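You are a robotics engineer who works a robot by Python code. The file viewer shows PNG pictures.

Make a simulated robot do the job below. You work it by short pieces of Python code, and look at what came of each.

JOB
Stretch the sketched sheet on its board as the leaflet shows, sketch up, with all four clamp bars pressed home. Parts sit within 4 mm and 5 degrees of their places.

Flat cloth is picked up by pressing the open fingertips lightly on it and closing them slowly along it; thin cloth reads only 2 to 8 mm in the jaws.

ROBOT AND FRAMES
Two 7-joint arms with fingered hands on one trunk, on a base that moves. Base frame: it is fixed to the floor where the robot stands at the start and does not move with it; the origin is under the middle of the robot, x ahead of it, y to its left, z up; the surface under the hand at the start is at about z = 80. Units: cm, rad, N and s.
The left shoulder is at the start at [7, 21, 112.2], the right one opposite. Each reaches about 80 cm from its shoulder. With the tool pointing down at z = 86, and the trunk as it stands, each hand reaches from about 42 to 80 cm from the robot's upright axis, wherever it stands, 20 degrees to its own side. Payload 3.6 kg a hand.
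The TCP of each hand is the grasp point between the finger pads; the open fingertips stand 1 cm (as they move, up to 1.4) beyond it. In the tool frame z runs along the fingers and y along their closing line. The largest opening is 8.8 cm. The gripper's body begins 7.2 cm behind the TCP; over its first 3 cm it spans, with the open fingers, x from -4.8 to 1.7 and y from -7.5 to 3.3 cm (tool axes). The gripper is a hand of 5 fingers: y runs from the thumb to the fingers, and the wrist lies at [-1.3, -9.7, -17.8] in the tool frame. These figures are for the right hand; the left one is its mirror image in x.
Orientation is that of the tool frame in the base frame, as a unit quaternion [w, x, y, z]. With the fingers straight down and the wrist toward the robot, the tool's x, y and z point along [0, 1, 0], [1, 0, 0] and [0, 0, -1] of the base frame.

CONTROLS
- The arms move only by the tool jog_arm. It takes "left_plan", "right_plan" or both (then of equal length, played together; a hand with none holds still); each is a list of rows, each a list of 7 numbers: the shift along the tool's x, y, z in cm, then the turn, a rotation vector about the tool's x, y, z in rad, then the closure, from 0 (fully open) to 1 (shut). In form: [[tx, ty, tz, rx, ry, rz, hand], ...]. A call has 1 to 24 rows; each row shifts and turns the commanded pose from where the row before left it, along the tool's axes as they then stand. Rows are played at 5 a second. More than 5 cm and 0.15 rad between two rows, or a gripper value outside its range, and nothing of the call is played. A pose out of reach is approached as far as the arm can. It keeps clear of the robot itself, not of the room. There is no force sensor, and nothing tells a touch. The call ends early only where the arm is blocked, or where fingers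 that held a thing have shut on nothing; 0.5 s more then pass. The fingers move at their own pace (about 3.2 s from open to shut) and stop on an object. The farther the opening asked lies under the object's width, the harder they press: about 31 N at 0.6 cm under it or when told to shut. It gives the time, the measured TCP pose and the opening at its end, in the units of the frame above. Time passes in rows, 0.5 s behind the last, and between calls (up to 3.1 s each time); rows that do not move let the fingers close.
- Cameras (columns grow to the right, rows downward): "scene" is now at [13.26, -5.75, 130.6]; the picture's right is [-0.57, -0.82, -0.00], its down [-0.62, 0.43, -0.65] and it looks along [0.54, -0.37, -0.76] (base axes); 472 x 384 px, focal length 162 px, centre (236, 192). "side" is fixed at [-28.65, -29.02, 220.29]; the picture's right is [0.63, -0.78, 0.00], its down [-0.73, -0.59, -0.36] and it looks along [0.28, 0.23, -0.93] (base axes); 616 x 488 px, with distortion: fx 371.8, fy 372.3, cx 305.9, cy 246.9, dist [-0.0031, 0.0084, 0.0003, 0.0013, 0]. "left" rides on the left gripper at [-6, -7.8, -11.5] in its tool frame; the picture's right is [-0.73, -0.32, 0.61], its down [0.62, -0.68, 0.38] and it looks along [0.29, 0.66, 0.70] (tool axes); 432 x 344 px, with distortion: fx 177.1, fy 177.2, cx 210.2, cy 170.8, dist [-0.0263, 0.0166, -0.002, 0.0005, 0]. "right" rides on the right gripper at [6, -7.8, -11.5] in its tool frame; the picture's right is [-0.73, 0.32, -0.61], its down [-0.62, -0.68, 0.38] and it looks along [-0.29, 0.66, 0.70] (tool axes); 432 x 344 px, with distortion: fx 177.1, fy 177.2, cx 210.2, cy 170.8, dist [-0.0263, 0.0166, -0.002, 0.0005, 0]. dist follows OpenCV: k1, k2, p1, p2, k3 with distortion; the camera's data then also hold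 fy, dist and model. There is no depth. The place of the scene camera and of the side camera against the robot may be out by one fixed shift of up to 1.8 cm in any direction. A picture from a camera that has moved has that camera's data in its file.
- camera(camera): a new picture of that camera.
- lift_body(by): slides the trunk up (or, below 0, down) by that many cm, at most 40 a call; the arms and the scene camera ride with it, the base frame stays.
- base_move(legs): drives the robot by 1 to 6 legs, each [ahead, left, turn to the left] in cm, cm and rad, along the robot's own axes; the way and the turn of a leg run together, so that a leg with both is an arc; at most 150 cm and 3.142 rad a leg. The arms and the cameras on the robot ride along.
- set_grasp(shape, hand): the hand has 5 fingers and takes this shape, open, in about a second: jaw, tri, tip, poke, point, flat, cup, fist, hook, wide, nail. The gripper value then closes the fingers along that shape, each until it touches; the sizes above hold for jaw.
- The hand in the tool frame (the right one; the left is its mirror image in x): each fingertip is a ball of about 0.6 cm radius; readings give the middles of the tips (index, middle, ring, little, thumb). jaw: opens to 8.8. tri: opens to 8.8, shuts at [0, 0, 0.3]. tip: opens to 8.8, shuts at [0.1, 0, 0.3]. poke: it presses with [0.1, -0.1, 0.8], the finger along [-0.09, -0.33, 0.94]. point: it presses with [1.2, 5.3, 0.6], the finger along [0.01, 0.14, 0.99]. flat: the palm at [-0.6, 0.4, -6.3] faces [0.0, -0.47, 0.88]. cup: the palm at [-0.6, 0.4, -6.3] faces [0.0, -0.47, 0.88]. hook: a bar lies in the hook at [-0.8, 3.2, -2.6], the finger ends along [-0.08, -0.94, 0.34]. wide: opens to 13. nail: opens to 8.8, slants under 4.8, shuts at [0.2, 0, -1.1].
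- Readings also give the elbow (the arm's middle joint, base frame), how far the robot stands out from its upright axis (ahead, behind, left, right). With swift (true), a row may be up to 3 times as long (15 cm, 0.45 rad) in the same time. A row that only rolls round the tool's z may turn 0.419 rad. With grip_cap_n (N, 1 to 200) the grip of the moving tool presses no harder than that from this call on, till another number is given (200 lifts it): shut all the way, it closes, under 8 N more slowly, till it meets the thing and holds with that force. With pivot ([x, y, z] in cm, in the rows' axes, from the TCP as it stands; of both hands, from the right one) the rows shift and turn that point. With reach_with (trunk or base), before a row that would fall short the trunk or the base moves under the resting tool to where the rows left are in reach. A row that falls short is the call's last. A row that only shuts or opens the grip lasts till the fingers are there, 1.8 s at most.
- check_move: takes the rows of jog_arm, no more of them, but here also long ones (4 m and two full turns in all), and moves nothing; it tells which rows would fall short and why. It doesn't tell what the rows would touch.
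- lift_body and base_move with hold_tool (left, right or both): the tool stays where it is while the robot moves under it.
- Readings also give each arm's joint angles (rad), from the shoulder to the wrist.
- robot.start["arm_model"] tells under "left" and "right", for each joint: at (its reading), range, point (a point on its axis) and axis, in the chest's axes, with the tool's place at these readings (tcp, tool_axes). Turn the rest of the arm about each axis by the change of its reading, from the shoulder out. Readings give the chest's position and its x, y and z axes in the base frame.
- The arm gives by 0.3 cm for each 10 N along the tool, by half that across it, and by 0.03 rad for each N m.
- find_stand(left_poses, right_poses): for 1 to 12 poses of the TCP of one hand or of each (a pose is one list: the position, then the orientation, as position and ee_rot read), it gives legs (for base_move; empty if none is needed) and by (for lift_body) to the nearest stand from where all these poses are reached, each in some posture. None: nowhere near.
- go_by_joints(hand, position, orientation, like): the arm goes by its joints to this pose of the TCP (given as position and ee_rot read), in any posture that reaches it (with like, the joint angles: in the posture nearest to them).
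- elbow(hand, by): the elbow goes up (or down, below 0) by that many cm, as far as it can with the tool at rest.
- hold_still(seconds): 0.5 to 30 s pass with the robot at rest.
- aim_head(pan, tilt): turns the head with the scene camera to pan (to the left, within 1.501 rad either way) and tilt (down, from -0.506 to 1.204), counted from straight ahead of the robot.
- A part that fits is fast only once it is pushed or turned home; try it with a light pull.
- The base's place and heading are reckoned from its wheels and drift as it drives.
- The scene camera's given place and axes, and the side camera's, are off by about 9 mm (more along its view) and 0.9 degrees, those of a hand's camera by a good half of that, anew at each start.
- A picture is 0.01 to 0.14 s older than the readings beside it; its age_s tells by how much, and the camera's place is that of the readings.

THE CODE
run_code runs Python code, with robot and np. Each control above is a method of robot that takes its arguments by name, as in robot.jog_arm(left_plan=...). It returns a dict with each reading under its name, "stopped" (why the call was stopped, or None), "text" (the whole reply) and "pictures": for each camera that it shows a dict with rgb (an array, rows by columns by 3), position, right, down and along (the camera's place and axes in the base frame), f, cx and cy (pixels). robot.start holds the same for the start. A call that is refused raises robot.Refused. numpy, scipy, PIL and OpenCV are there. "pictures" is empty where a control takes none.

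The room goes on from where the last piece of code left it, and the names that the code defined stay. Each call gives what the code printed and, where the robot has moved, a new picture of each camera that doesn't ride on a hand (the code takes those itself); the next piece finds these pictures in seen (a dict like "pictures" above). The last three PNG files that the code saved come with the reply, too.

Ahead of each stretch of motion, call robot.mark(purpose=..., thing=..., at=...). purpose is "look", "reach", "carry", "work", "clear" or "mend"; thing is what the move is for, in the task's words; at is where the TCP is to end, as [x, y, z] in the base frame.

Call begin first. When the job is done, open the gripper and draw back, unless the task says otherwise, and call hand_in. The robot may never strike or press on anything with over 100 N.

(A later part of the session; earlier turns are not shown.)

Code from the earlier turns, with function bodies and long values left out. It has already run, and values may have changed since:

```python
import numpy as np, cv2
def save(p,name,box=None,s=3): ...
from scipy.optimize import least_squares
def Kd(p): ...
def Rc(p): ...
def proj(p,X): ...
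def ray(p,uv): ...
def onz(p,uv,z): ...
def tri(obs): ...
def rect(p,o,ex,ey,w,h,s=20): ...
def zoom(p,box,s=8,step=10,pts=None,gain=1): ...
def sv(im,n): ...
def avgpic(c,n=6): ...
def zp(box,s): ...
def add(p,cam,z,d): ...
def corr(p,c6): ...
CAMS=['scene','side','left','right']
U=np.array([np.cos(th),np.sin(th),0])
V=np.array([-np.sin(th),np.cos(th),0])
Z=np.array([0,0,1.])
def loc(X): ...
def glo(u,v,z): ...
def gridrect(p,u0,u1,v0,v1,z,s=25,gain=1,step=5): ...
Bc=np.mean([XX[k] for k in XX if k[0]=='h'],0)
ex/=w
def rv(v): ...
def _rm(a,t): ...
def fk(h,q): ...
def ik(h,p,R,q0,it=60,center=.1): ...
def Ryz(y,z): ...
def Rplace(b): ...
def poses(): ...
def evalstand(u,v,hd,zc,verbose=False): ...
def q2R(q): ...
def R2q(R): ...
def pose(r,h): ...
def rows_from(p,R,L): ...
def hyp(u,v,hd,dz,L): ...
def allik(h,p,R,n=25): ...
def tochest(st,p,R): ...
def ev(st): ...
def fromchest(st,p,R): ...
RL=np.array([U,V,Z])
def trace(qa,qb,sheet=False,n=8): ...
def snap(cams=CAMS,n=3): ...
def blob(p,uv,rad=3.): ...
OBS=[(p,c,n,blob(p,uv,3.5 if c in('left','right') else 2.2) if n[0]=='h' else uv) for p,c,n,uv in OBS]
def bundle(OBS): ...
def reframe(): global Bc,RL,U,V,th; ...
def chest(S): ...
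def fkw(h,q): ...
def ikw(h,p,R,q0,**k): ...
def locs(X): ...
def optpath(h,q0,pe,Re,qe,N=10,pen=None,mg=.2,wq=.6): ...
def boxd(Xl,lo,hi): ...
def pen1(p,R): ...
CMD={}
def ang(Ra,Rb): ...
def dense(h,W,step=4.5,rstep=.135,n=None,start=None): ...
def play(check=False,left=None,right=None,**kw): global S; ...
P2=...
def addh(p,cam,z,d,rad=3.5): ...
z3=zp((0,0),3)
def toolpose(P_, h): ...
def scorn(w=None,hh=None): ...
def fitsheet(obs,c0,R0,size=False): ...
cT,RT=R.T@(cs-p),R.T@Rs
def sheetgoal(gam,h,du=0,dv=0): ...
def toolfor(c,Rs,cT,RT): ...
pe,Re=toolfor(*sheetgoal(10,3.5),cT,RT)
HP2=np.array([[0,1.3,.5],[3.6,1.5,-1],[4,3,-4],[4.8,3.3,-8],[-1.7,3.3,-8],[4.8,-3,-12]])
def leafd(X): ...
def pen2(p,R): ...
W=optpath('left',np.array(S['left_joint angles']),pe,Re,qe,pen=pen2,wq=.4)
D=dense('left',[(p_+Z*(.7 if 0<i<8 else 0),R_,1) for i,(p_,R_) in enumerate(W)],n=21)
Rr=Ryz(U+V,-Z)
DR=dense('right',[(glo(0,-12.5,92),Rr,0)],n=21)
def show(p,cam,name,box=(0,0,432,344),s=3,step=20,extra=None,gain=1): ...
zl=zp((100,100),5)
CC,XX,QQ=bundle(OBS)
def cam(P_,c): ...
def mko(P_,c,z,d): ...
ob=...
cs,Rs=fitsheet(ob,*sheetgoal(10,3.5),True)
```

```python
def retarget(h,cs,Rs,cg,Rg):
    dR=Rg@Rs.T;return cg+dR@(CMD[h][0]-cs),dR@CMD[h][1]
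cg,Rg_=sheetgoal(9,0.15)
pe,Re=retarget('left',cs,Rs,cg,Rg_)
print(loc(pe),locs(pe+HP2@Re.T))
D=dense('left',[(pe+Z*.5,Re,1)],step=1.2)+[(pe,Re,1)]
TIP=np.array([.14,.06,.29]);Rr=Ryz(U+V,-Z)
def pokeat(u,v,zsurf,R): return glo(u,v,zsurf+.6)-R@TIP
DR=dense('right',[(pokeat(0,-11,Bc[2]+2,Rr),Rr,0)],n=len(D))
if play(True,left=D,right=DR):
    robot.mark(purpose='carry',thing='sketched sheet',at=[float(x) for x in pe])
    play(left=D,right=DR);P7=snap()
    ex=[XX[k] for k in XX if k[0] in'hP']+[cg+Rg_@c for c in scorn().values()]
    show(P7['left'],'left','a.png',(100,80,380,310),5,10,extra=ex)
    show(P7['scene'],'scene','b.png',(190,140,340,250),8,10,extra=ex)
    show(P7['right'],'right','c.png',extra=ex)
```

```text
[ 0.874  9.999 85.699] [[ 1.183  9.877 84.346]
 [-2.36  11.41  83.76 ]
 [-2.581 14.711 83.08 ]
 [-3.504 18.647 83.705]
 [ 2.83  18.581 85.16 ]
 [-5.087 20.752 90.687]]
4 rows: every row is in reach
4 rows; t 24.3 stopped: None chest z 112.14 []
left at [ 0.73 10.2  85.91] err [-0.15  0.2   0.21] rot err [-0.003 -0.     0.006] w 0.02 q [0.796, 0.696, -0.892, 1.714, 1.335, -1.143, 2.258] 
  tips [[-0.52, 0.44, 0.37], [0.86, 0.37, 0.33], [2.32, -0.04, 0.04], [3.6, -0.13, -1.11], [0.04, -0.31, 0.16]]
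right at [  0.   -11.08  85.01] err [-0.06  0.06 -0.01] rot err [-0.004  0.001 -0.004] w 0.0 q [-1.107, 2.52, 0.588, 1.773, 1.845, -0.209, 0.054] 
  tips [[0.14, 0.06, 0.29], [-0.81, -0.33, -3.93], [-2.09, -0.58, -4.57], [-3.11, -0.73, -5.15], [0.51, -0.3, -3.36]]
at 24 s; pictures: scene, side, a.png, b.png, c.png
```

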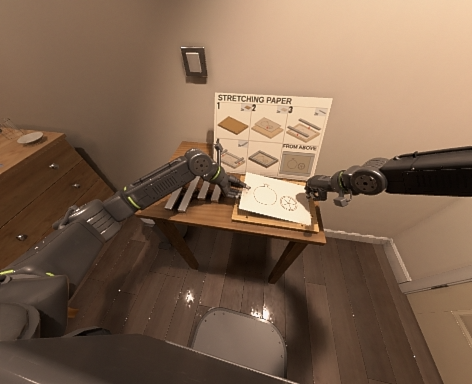

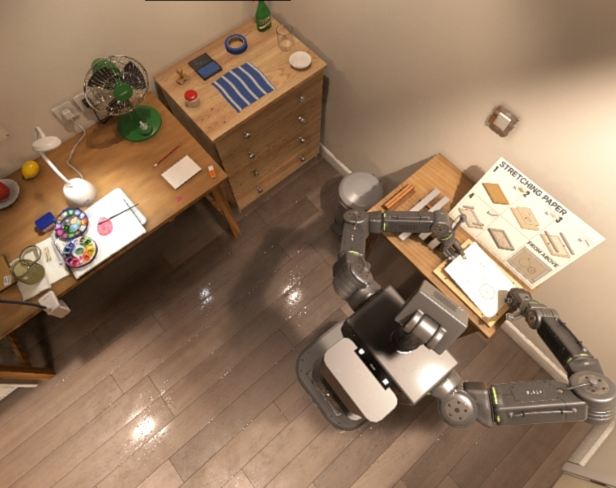

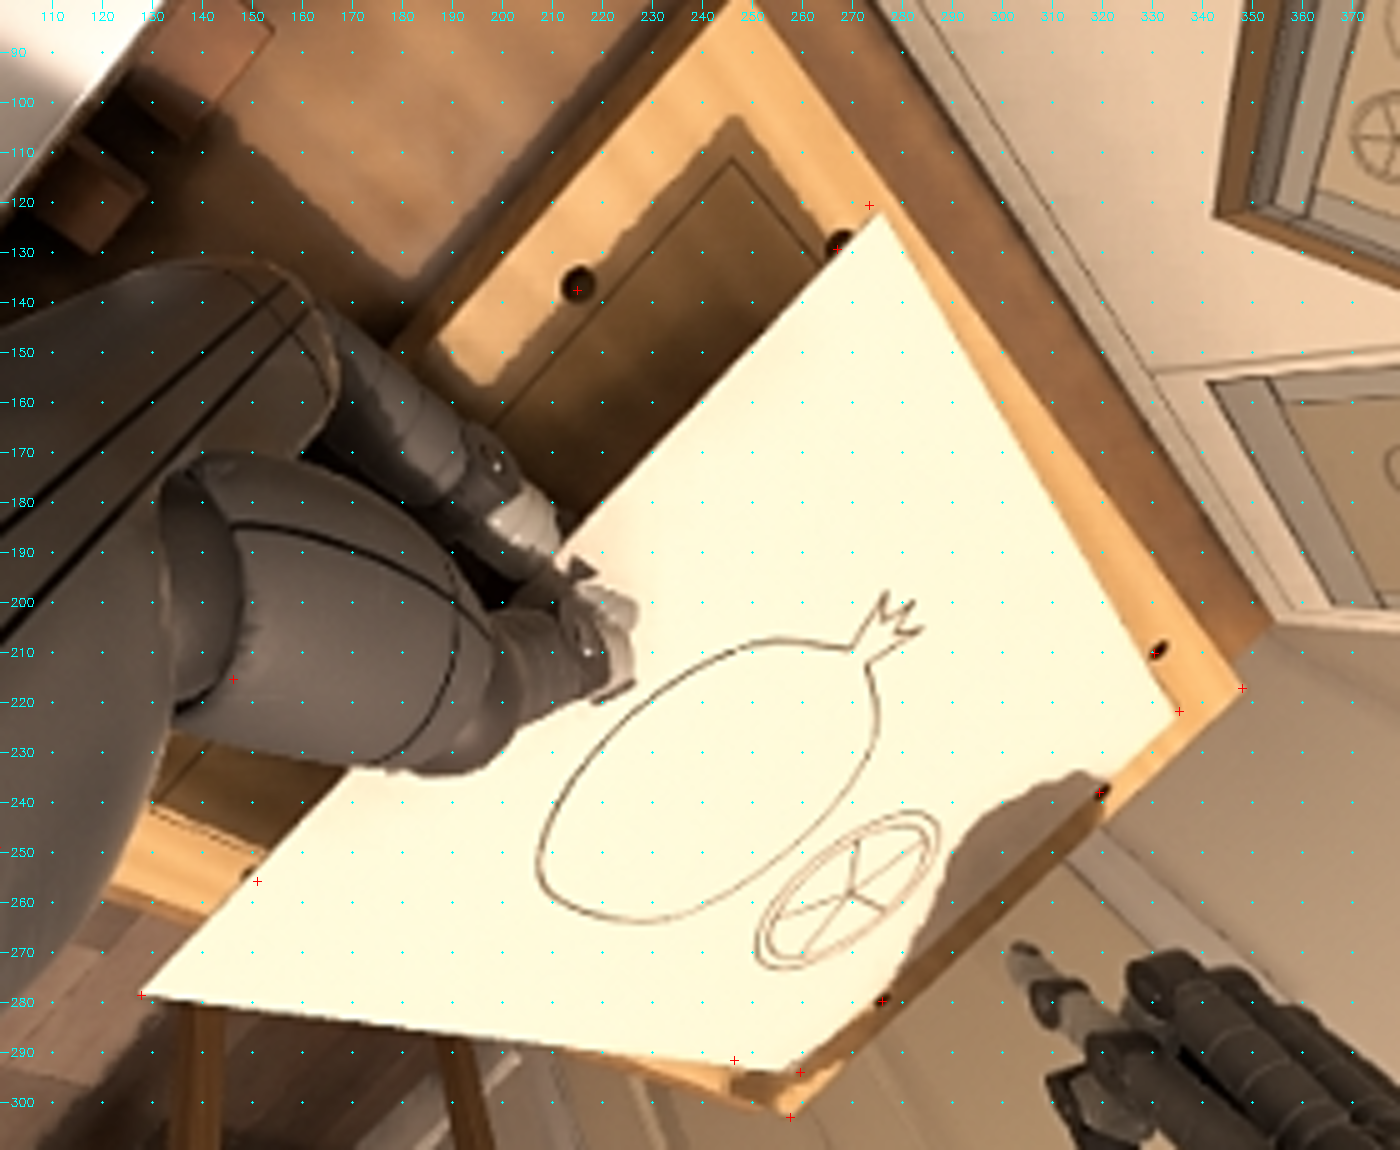

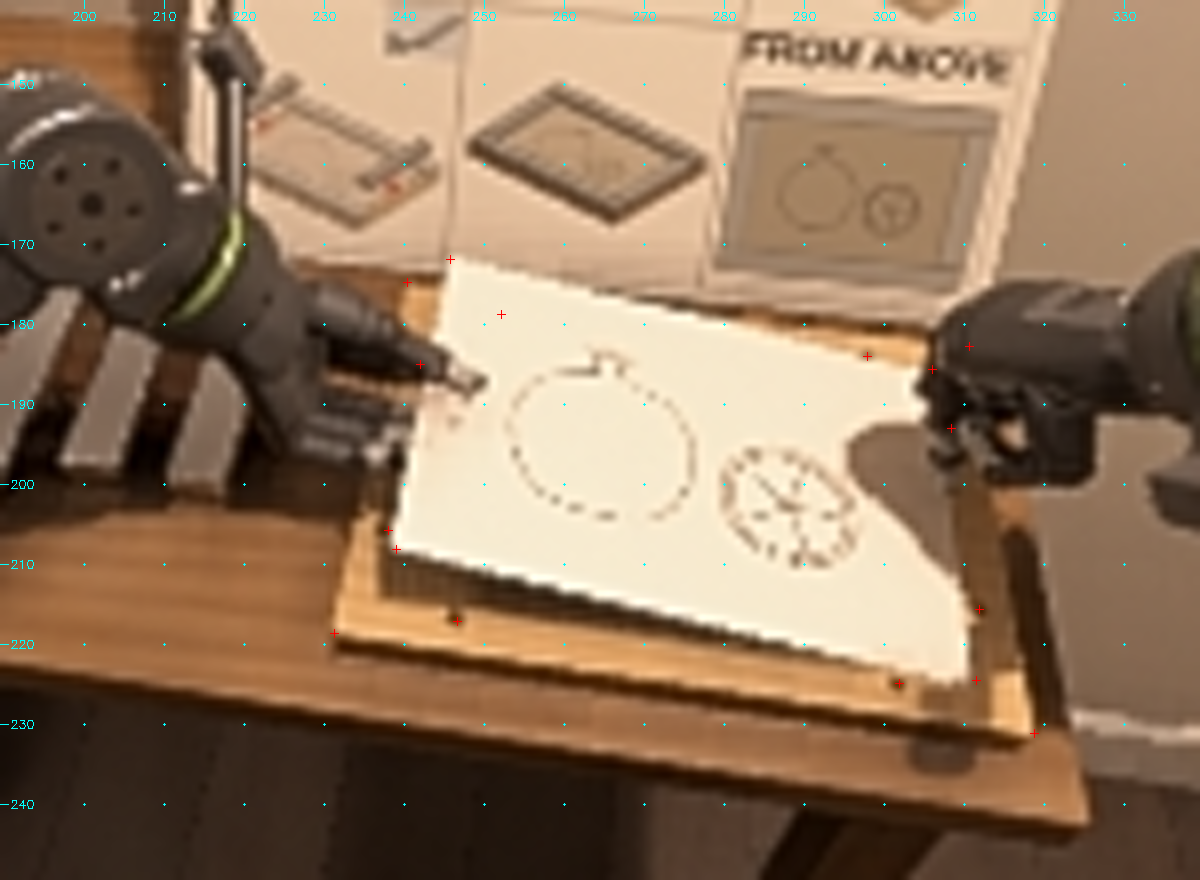

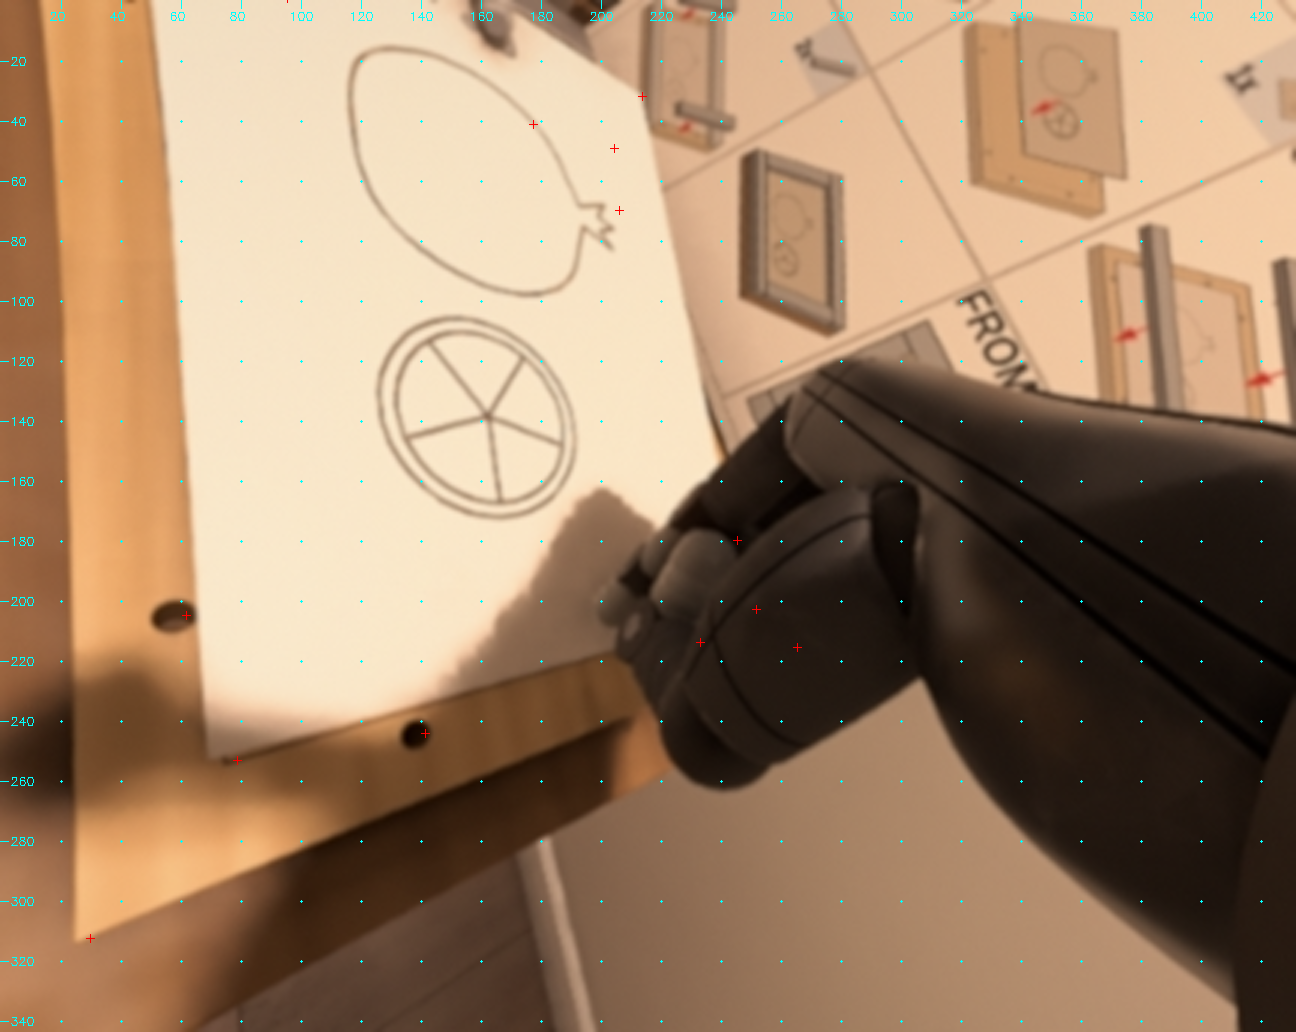

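```python
import inspect
def refine(P_,c,obs,sp=.1,sr=.002,verbose=True):
    # obs: list of (X,uv,sigma): correct this one picture's pose on known points
    def res(x):
        q=corr(P_[c],CC[c]+x);return np.concatenate([(proj(q,X)-uv)/sg for X,uv,sg in obs]+[x/np.array([sp]*3+[sr]*3)])
    s=least_squares(res,np.zeros(6),x_scale=[1,1,1,.02,.02,.02])
    if verbose:print(c,'pose fix',s.x,'res',s.fun[:-6].round(1))
    q=corr(P_[c],CC[c]+s.x);QQ[id(P_[c])]=q;return q
def KP(k):
    d=dict(Ofl=(8.48,11.99),Ofr=(8.48,-11.99),Onl=(-8.48,11.99),Onr=(-8.48,-11.99),Pfl=(10.5,14),Pfr=(10.5,-14),Pnl=(-10.5,14),Pnr=(-10.5,-14),
      hFl=(9.06,8.99),hFr=(9.06,-8.99),hNl=(-9.06,8.99),hNr=(-9.06,-8.99),hLf=(4.98,12.56),hLn=(-4.98,12.56),hRf=(4.98,-12.56),hRn=(-4.98,-12.56))
    return glo(*d[k],Bc[2]) if k in d else XX[k]
def kobs(z,d,sg=.4): return [(KP(k),np.array(z(*v)),sg) for k,v in d.items()]
zl=zp((100,80),5);zs_=zp((190,140),8)
refine(P7,'left',kobs(zl,dict(hLf=(579,284),Ofl=(731,156),hFr=(1158,651),Pfr=(1243,688),Pnr=(790,1116))))
refine(P7,'right',kobs(z3,dict(hNr=(174,616),hRn=(416,735),Pnr=(76,943))))
refine(P7,'scene',kobs(zs_,dict(hNl=(455,619),hNr=(897,683),Pnl=(333,634),Pfl=(406,283),Pnr=(1030,733))))
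ob=mko(P7,'left',zl,dict(tl=(882,211),tr=(1177,713),bl=(138,994),br=(791,1072)))+mko(P7,'scene',zs_,dict(tl=(447,260),bl=(391,547),br=(970,682)))+mko(P7,'right',z3,dict(tl=(641,94),br=(207,760)))
cs,Rs=fitsheet(ob,cg,Rg_,False)
print(loc(cs),RL@Rs,[(k,loc(cs+Rs@c)) for k,c in scorn().items()])
```

```text
left pose fix [-0.015  0.097  0.071  0.001  0.     0.001] res [ 0.1 -0.  -0.2  0.7 -0.4 -0.3  0.5 -0.4 -0.   0.1]
right pose fix [ 0.181 -0.024 -0.014  0.001 -0.001 -0.001] res [ 2.7  0.5 -0.4 -1.7 -1.4  0.6]
scene pose fix [ 0.033  0.013 -0.03   0.    -0.001 -0.   ] res [ 0.1  0.4  0.  -0.1 -0.5 -0.3  0.2 -0.   0.6  0.3]
res [ 0.1 -0.7 -0.3  0.6 -0.7  0.1 -0.  -0.2  0.5 -0.4  0.1  0.2  0.1  0.7 -0.1  0.   0.3  0.5 -0.1 -0. ] size 23.99888346866959 16.999544794702263
[-0.165 -0.159 84.171] [[ 1.     0.01  -0.011]
 [-0.012  0.986 -0.165]
 [ 0.009  0.165  0.986]] [('tl', array([ 8.456, 11.577, 86.223])), ('tr', array([  8.212, -12.094,  82.267])), ('bl', array([-8.542, 11.777, 86.075])), ('br', array([ -8.786, -11.894,  82.119]))]
at 24 s; pictures: none, as the robot has not moved
```

```python
dR=rv([0,0,.011]);pe,Re=CMD['left'][0]+U*.06,dR@CMD['left'][1]
D=dense('left',[(pe,Re,1)],n=2)
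DR=[(pokeat(0,-11,Bc[2]+z,Rr),Rr,0) for z in(1.5,1.,.6,.3,.05,-.15)]
if play(True,left=D,right=DR):
    robot.mark(purpose='work',thing='sketched sheet',at=[float(x) for x in DR[-1][0]])
    play(left=D,right=DR);P8=snap()
    show(P8['left'],'left','a.png',(100,80,380,310),5,10,extra=ex)
    show(P8['right'],'right','c.png',(0,120,260,330),5,10,extra=ex)
```

```text
6 rows: every row is in reach
6 rows; t 25.7 stopped: None chest z 112.16 []
left at [ 0.84 10.1  85.9 ] err [-0.1   0.11  0.2 ] rot err [-0.003  0.001 -0.001] w 0.02 q [0.796, 0.695, -0.892, 1.714, 1.33, -1.141, 2.271] 
  tips [[-0.52, 0.44, 0.37], [0.86, 0.37, 0.33], [2.32, -0.04, 0.04], [3.6, -0.13, -1.11], [0.04, -0.31, 0.16]]
right at [ -0.06 -11.02  83.13] err [-0.12  0.12  0.26] rot err [-0.004  0.001 -0.004] w 0.0 q [-1.147, 2.548, 0.564, 1.749, 1.817, -0.157, 0.077] 
  tips [[0.16, -0.09, 0.23], [-0.81, -0.33, -3.93], [-2.09, -0.58, -4.57], [-3.11, -0.73, -5.15], [0.51, -0.3, -3.36]]
at 26 s; pictures: scene, side, a.png, c.png
```

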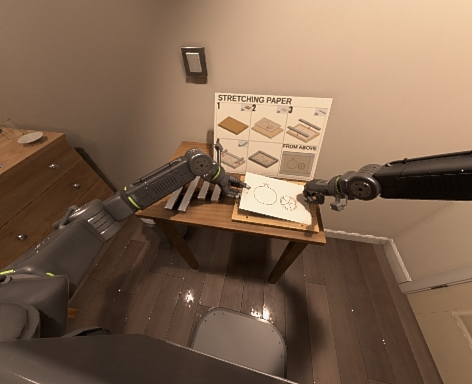

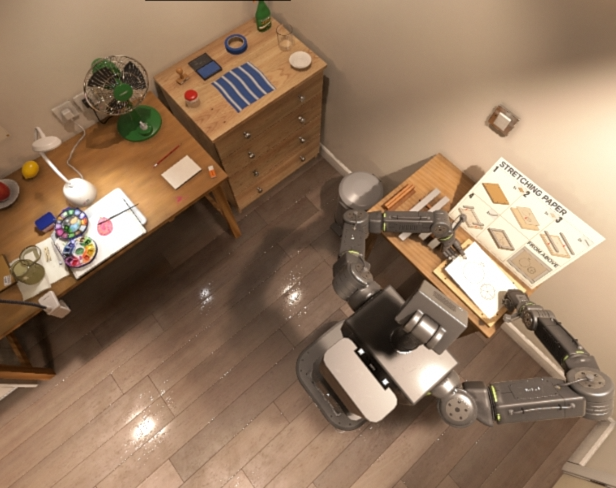

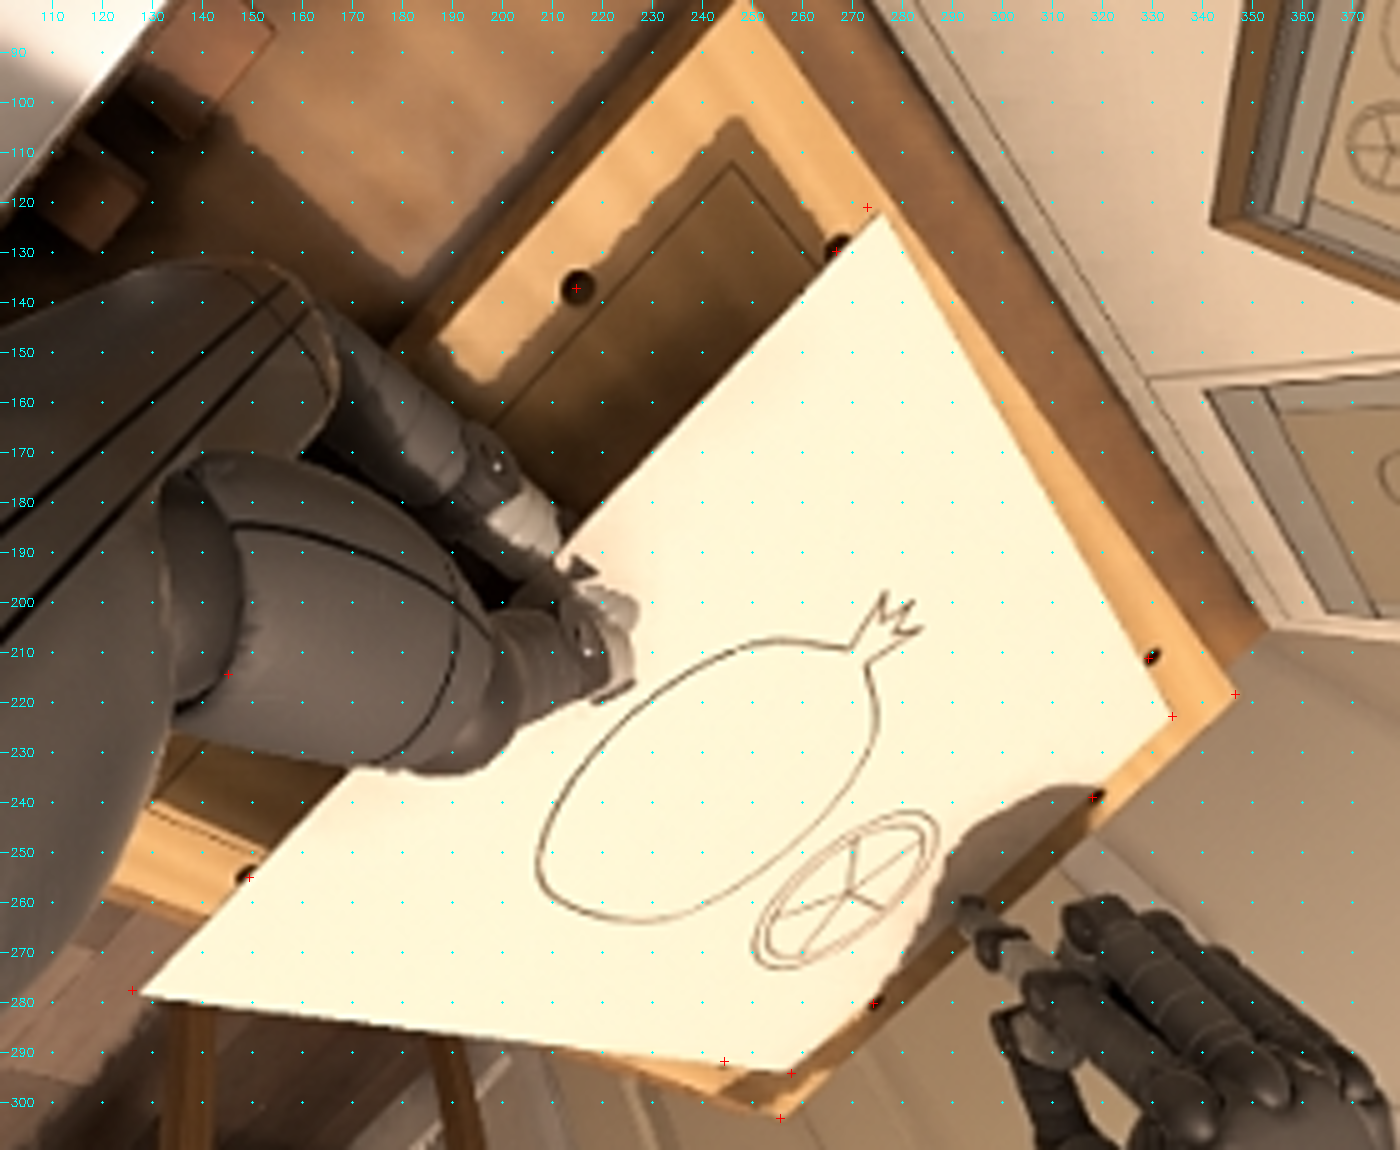

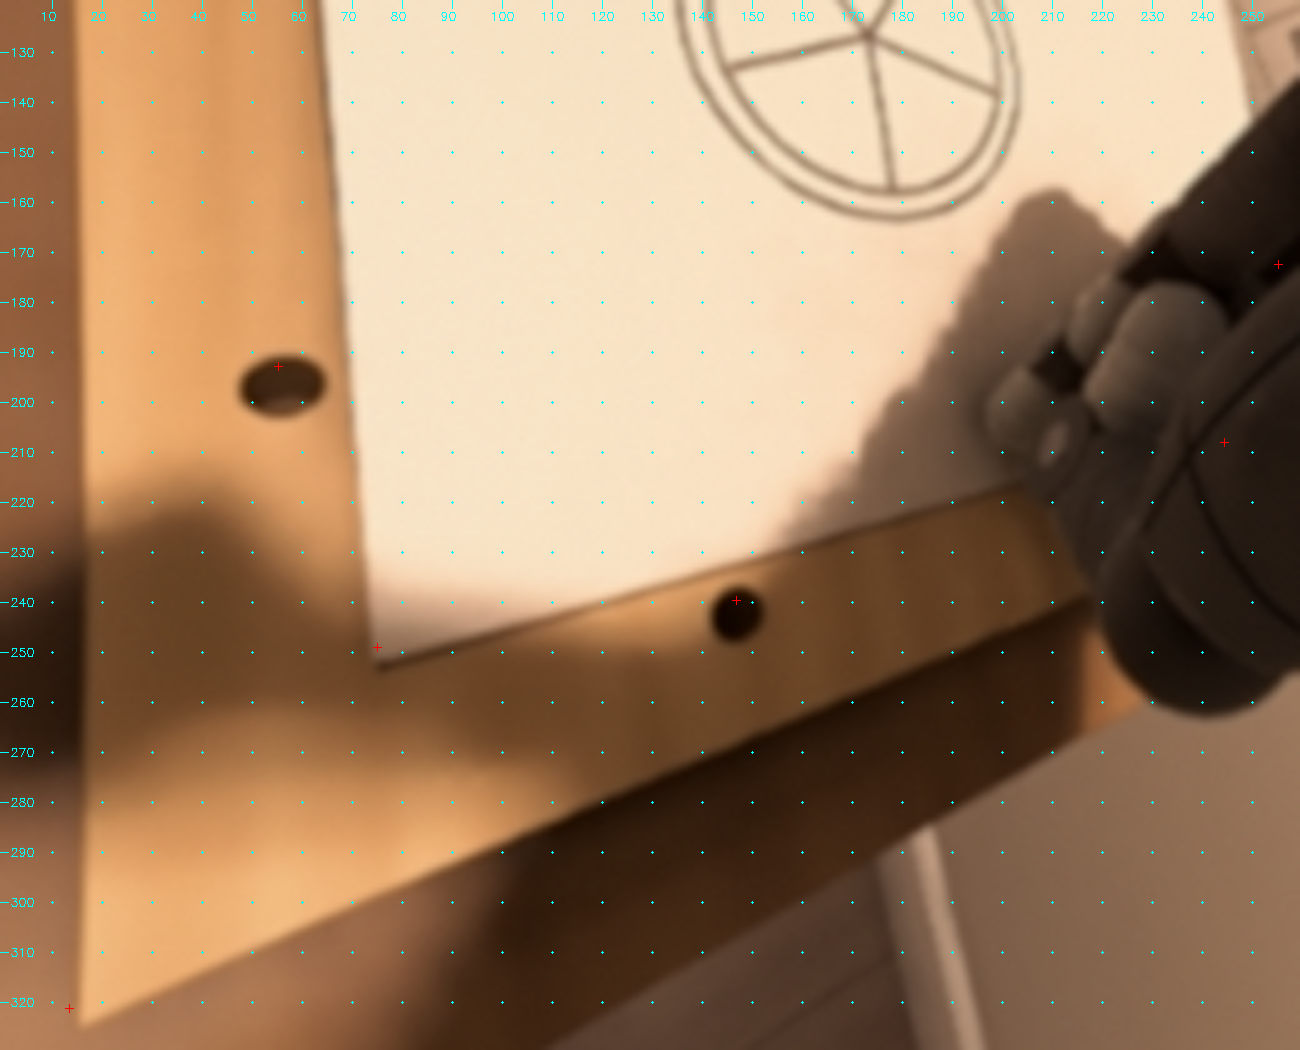

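```python
p0,R0,_=CMD['left'];R1=Rplace(25)
ct=np.array([-.5,.9,.3]);u1=loc(p0+R0@ct)[0]-(R1@ct)@U
D=[(p0,R0,.8)];D+=dense('left',[(glo(u1,10.4,84.85),R1,.8)],rstep=.07,start=D[-1]);D+=dense('left',[(glo(u1,13.6,84.85),R1,.8)],step=.65,start=D[-1])
DR=[CMD['right']]+dense('right',[(pokeat(0,-11,Bc[2]-.3,Rr),Rr,0)],n=4)
print(locs(D[-1][0]+HP2@R1.T))
if play(True,left=D,right=DR):
    robot.mark(purpose='clear',thing='sketched sheet',at=[float(x) for x in D[-1][0]])
    play(left=D,right=DR);P9=snap()
    ex=[KP(k) for k in XX if k[0] in'hP']+[KP('O'+k) for k in('fl','fr','nl','nr')]
    show(P9['left'],'left','a.png',(100,80,380,330),5,10,extra=ex)
    show(P9['right'],'right','c.png',(0,0,280,330),4,10,extra=ex)
```

```text
[[ 1.133 13.696 83.46 ]
 [-2.467 15.14  83.913]
 [-2.867 18.493 83.822]
 [-3.667 22.245 85.24 ]
 [ 2.833 22.245 85.24 ]
 [-3.667 23.208 92.64 ]]
10 rows: every row is in reach
10 rows; t 29.5 stopped: None chest z 112.12 []
left at [ 0.93 13.84 85.03] err [-0.21  0.24  0.18] rot err [-0.003 -0.    -0.001] w 1.67 q [1.089, 0.756, -1.21, 1.578, 1.58, -1.239, 2.316] 
  tips [[-0.52, 1.54, 0.27], [0.94, 1.42, 0.29], [2.31, 1.6, -0.02], [3.57, 1.71, -1.02], [-0.1, -1.62, 0.3]]
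right at [ -0.14 -11.09  82.95] err [-0.2   0.05  0.23] rot err [-0.004  0.001 -0.004] w 0.0 q [-1.15, 2.546, 0.564, 1.745, 1.815, -0.154, 0.077] 
  tips [[0.16, 0.05, 0.3], [-0.81, -0.33, -3.93], [-2.09, -0.58, -4.57], [-3.11, -0.73, -5.15], [0.51, -0.3, -3.36]]
at 29 s; pictures: scene, side, a.png, c.png
```

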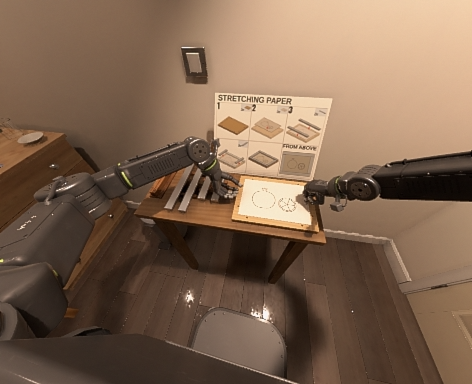

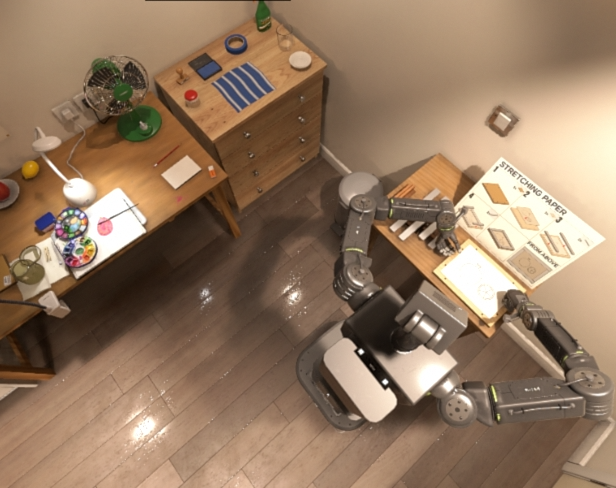

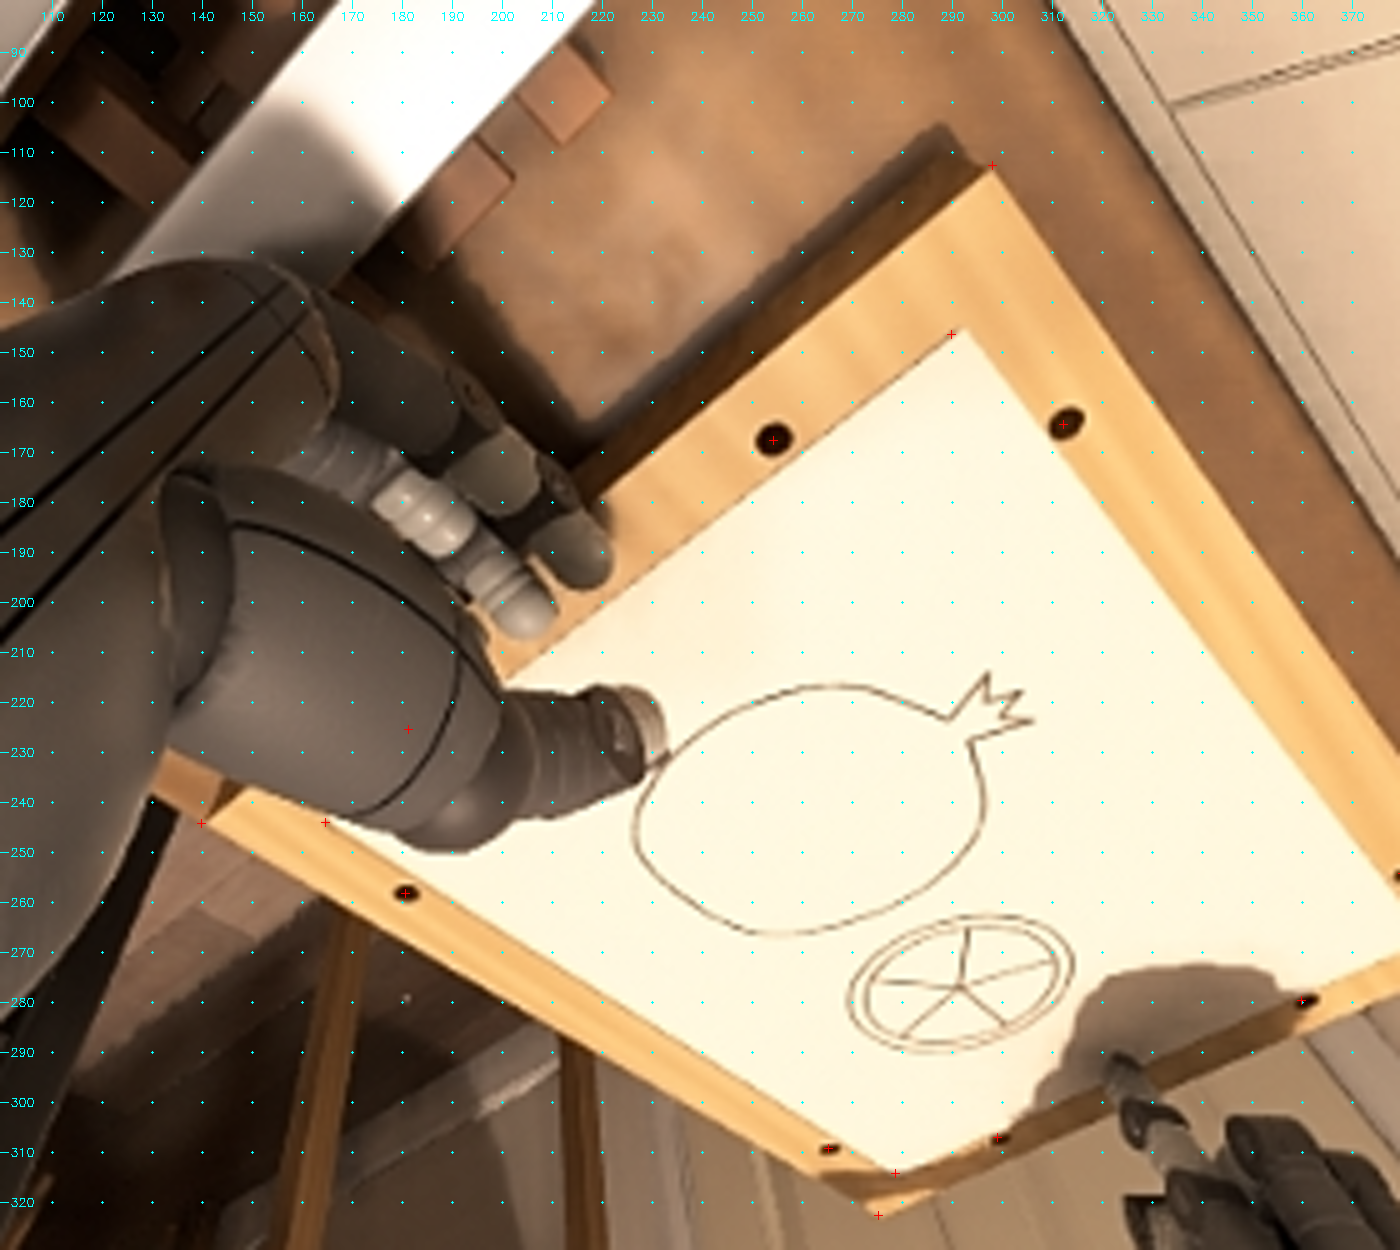

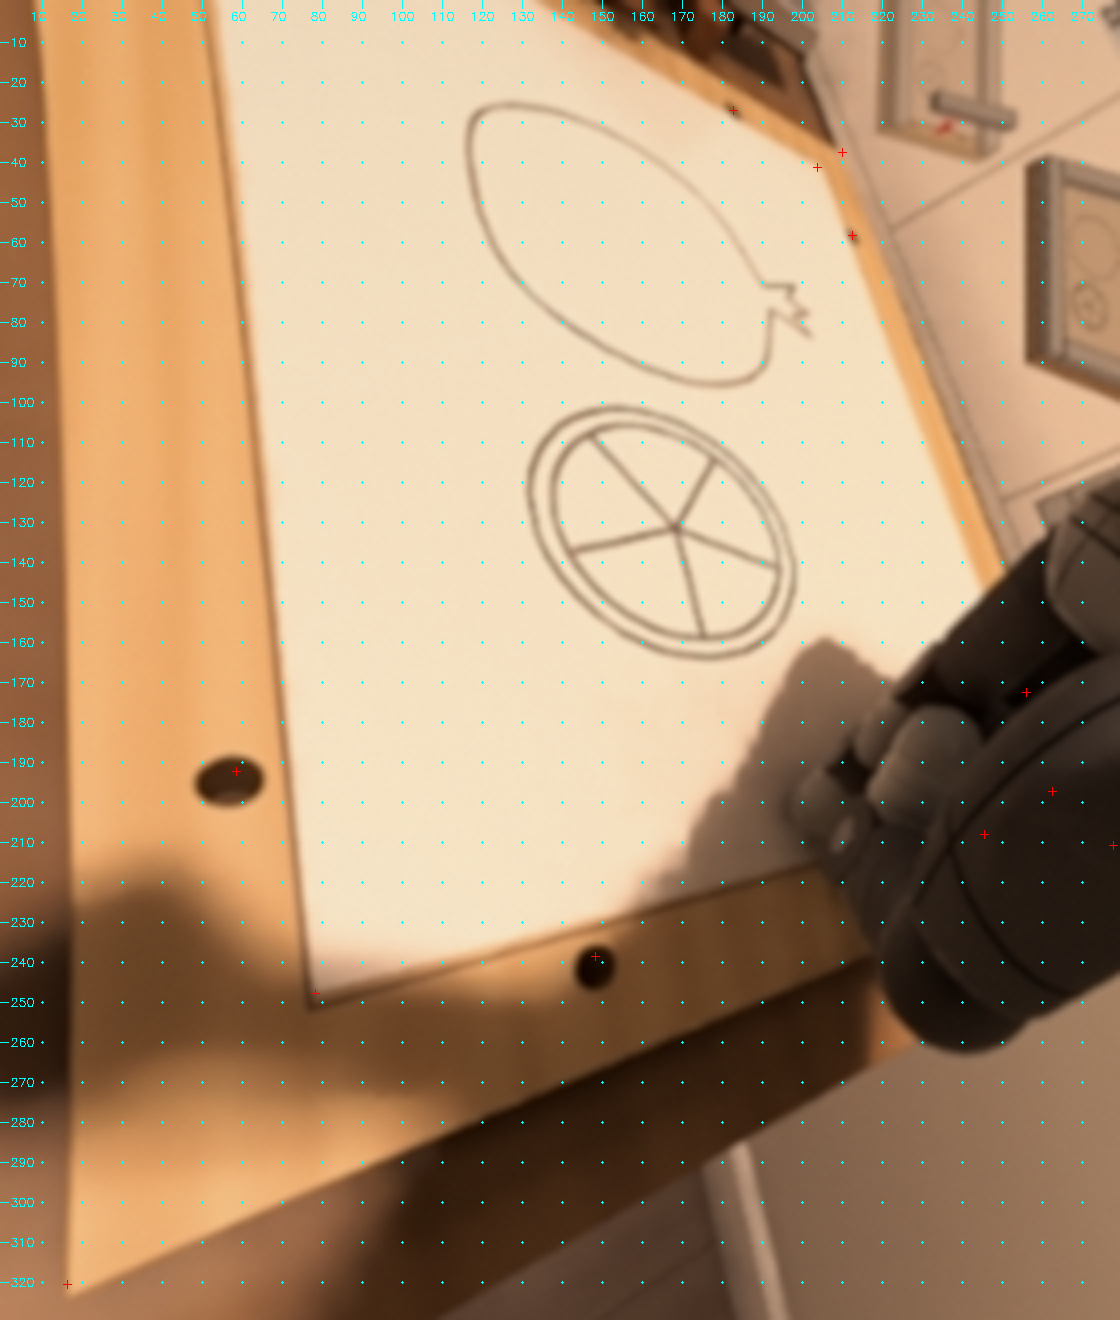

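```python
zl=zp((100,80),5);z4=zp((0,0),4)
addh(P9['left'],'left',zl,dict(hLf=(773,439,6),hFl=(1066,424,6),hNl=(406,893,4)))
add(P9['left'],'left',zl,dict(Pfl=(993,168),Pnl=(204,823),hNr=(828,1149),hRf=(1305,1000),hRn=(1000,1138)))
add(P9['right'],'right',z4,dict(hNr=(229,781),hRn=(595,967),Pnr=(68,1295),hLf=(732,110),hFl=(853,237)))
add(P7['right'],'right',z3,dict(hNr=(174,616),hRn=(416,735),Pnr=(76,943)))
add(P7['left'],'left',zl,dict(hLf=(579,284),hFr=(1158,651),Pfr=(1243,688),Pnr=(790,1116)))
def bundle(OBS):
    names=[n for n in dict.fromkeys(o[2] for o in OBS) if sum(o[2]==n for o in OBS)>1]
    X0=np.array([tri([(o[0],o[3]) for o in OBS if o[2]==n])[0] for n in names])
    pics=list({id(o[0]):(o[0],o[1]) for o in OBS}.values());np_=len(pics)
    G=[([names.index(o[2]) for o in OBS if o[0] is p and o[2] in names],np.array([o[3] for o in OBS if o[0] is p and o[2] in names]),np.array([.25 if o[2][0]=='h' else .5 for o in OBS if o[0] is p and o[2] in names])) for p,c in pics]
    def mk(x,i):
        p,c=pics[i];q=corr(p,x[:24].reshape(4,6)[CAMS.index(c)]+x[27+6*i:33+6*i])
        if p.get('ep',1)==0:
            Rz=rv([0,0,x[26]]);q['position']=Rz@(q['position']-[0,-20,0])+[x[24],x[25]-20,0]
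            for k in['right','down','along']:q[k]=Rz@q[k]
        return q
    def res(x):
        C=x[:24].reshape(4,6);X=x[27+6*np_:].reshape(-1,3);r=[]
        for i,(ix,uv,sg) in enumerate(G):
            e=((proj(mk(x,i),X[ix])-uv)/sg[:,None]).ravel(); r.append(np.sign(e)*np.sqrt(2*4*(np.sqrt(1+e*e/4)-1)))
            r.append(x[27+6*i:33+6*i]/np.array([.08]*3+[.0015]*3))
        for i,(a,b) in enumerate([(1.,.01),(1.,.01),(.4,.005),(.4,.005)]): r+=[C[i,:3]/a,C[i,3:]/b]
        r.append(x[24:27]/[1,1,.02])
        for grp in ('T','Ph','ABCD'):
            zs=np.array([X[i,2] for i,n in enumerate(names) if n[0] in grp]); r.append((zs-zs.mean())/.02)
        return np.concatenate(r)
    s=least_squares(res,np.r_[np.zeros(27+6*np_),X0.ravel()],x_scale='jac',max_nfev=12)
    sd=np.sqrt(np.diag(np.linalg.inv(s.jac.T@s.jac)))
    print('rms',np.sqrt(np.mean(s.fun**2)),'drift',s.x[24:27]);
    for i,c in enumerate(CAMS): print(c,s.x[6*i:6*i+6],sd[6*i:6*i+6])
    return dict(zip(CAMS,s.x[:24].reshape(4,6))),dict(zip(names,s.x[27+6*np_:].reshape(-1,3))),{id(pics[i][0]):mk(s.x,i) for i in range(np_)}
CC,XX,QQ=bundle(OBS);reframe()
for k in sorted(XX):
    if k[0] not in 'SL':print(k,loc(XX[k]).round(2),end='; ')
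print()
for t in(.05,.1,.15): print(t,loc(onz(cam(P9,'left'),zl(961,328),Bc[2]+t)),loc(onz(cam(P9,'right'),z4(314,1001),Bc[2]+t)))
sv(gridrect(cam(P9,'left'),3,11,6,15,Bc[2],100,step=1),'a.png')
sv(gridrect(cam(P9,'left'),-11,11,-15,15,Bc[2],40,step=5),'b.png')
show(P9['left'],'left','c.png',(0,0,300,170),4,10)
```

```text
rms 0.45227969797833334 drift [-0.024 -0.446 -0.004]
scene [ 0.214 -0.426  1.382 -0.001  0.014  0.007] [0.168 0.182 0.127 0.003 0.003 0.002]
side [ 0.437  0.029  1.304  0.001  0.002 -0.006] [0.515 0.564 0.393 0.004 0.004 0.002]
left [-0.257 -0.075  0.39  -0.003  0.005 -0.001] [0.066 0.078 0.067 0.001 0.001 0.001]
right [ 0.119  0.285  0.838  0.007  0.002 -0.002] [0.086 0.082 0.075 0.002 0.002 0.002]
Bc [ 42.836 -56.009  82.123] th -10.749409914169155
Afl [17.45 37.68 82.83]; Afr [17.47 35.28 82.83]; Anl [-10.34  37.6   82.83]; Anr [-10.32  35.12  82.83]; Bfl [17.32 32.67 82.83]; Bfr [17.4  30.25 82.83]; Bnl [-10.35  32.63  82.83]; Bnr [-10.34  30.13  82.83]; Cfl [11.19 27.65 82.83]; Cfr [11.27 25.17 82.83]; Cnl [-4.17 27.7  82.83]; Cnr [-4.18 25.09 82.83]; Dfl [11.25 22.65 82.83]; Dfr [11.17 20.19 82.83]; Dnl [-4.31 22.64 82.83]; Dnr [-4.21 20.15 82.83]; Pfl [10.47 14.   82.13]; Pfr [ 10.49 -14.    82.12]; Pnl [-10.46  13.99  82.12]; Pnr [-10.46 -13.99  82.12]; Tfl [33.53 49.45 79.97]; Tnl [-12.91  49.37  79.97]; Tnr [-12.8  -16.6   79.97]; hFl [ 9.08  9.   82.12]; hFr [ 9.05 -9.   82.12]; hLf [ 4.98 12.59 82.13]; hLn [-4.99 12.57 82.12]; hNl [-9.07  8.99 82.12]; hNr [-9.09 -8.98 82.13]; hRf [  4.99 -12.55  82.12]; hRn [ -4.96 -12.61  82.12]; 
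0.05 [ 8.637 12.039 82.173] [ -8.454 -11.963  82.173]
0.1 [ 8.63  12.07  82.223] [ -8.457 -11.964  82.223]
0.15 [ 8.623 12.101 82.273] [ -8.46  -11.966  82.273]
at 29 s; pictures: a.png, b.png, c.png
```

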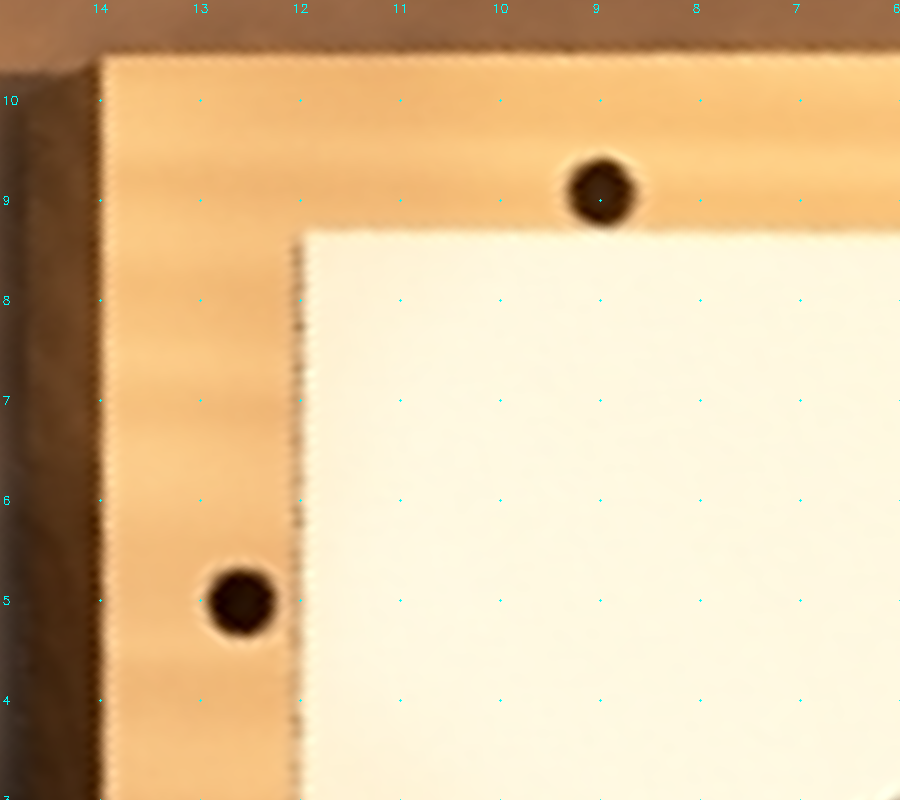

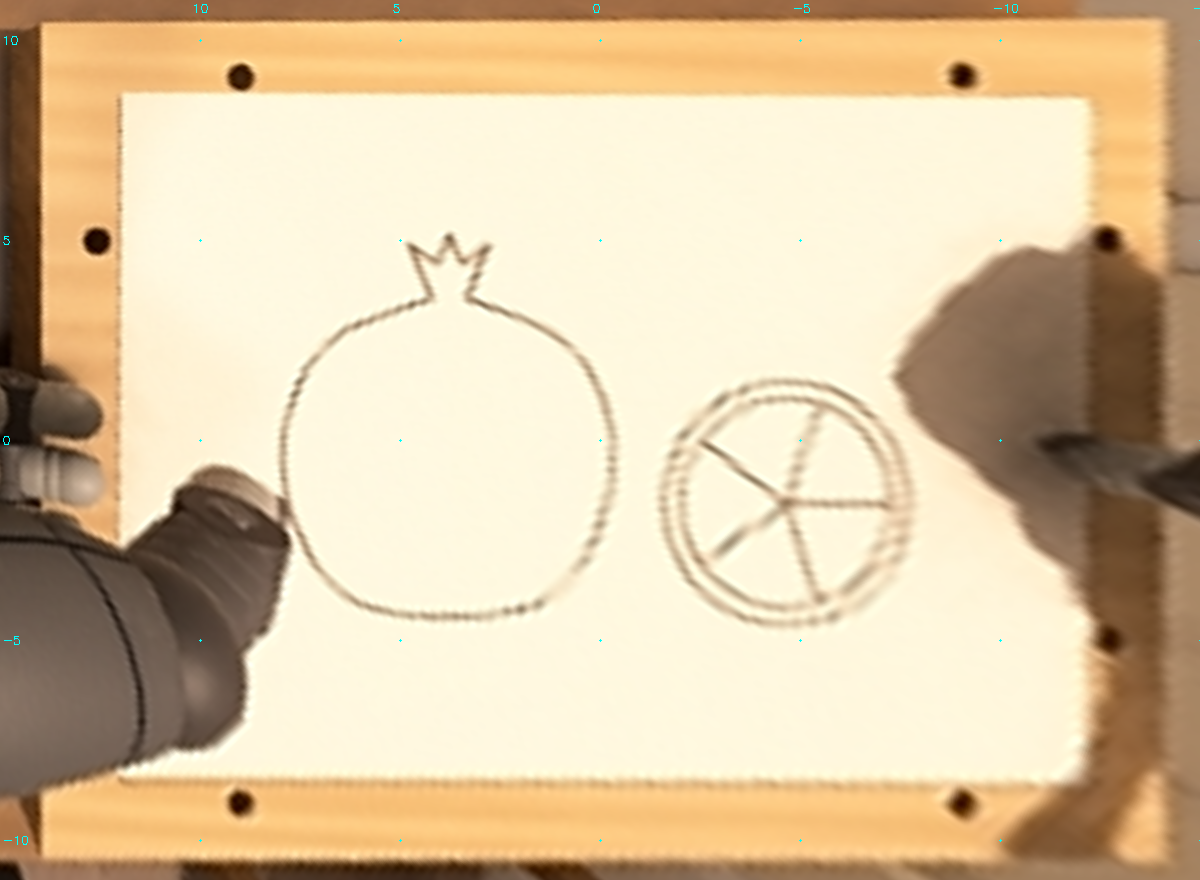

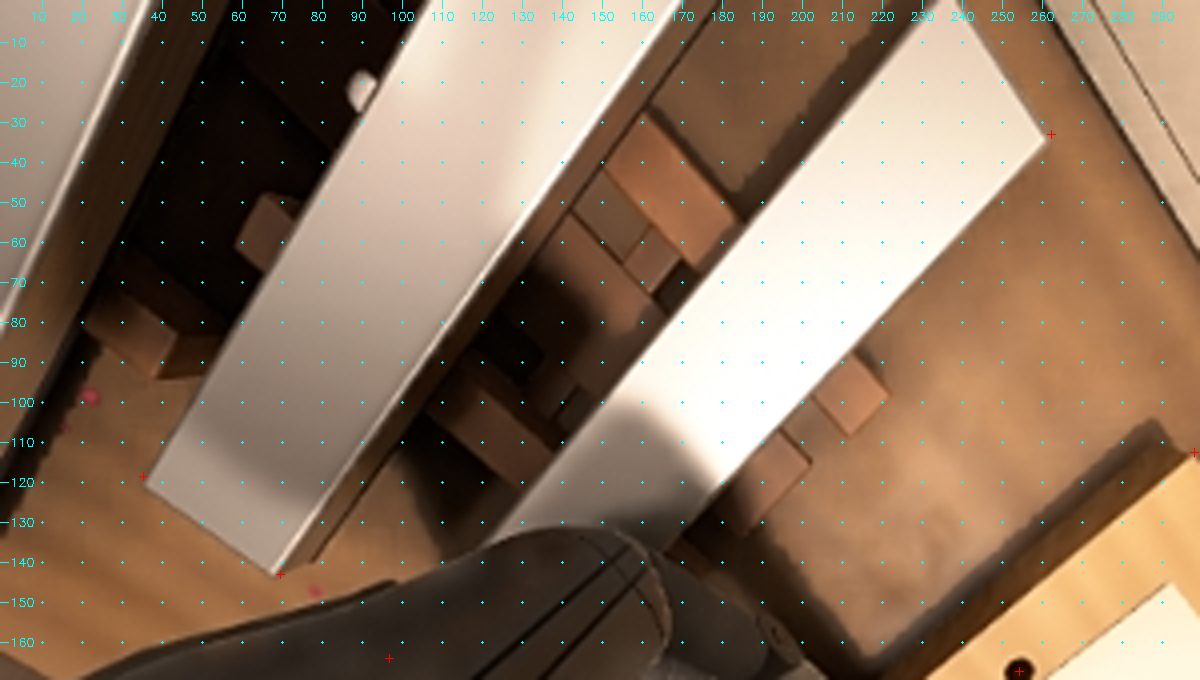

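```python
q=cam(P9,'left')
ex2=[glo(-4.2,25.12,z) for z in(82.83,82.33,81.83,81.33)]+[glo(u,30.17,z) for z in(82.83,81.83) for u in (-3,-1)]
show(q,None,'a.png',(0,40,130,160),9,10,extra=ex2,gain=1.6)
q=cam(P2,'left')
show(q,None,'b.png',(0,120,100,190),10,10,extra=[glo(17.47,35.28,z) for z in(82.83,82.33,81.83,81.33)],gain=1.3)
q=cam(P9,'right')
show(q,None,'c.png',(130,0,230,60),12,10,extra=[glo(11.2,20.19,z) for z in(82.83,82.33,81.83,81.33)]+[glo(8.5,21.4,z) for z in(81.8,80.8,80)],gain=1.6)
```

```text
at 29 s; pictures: a.png, b.png, c.png
```

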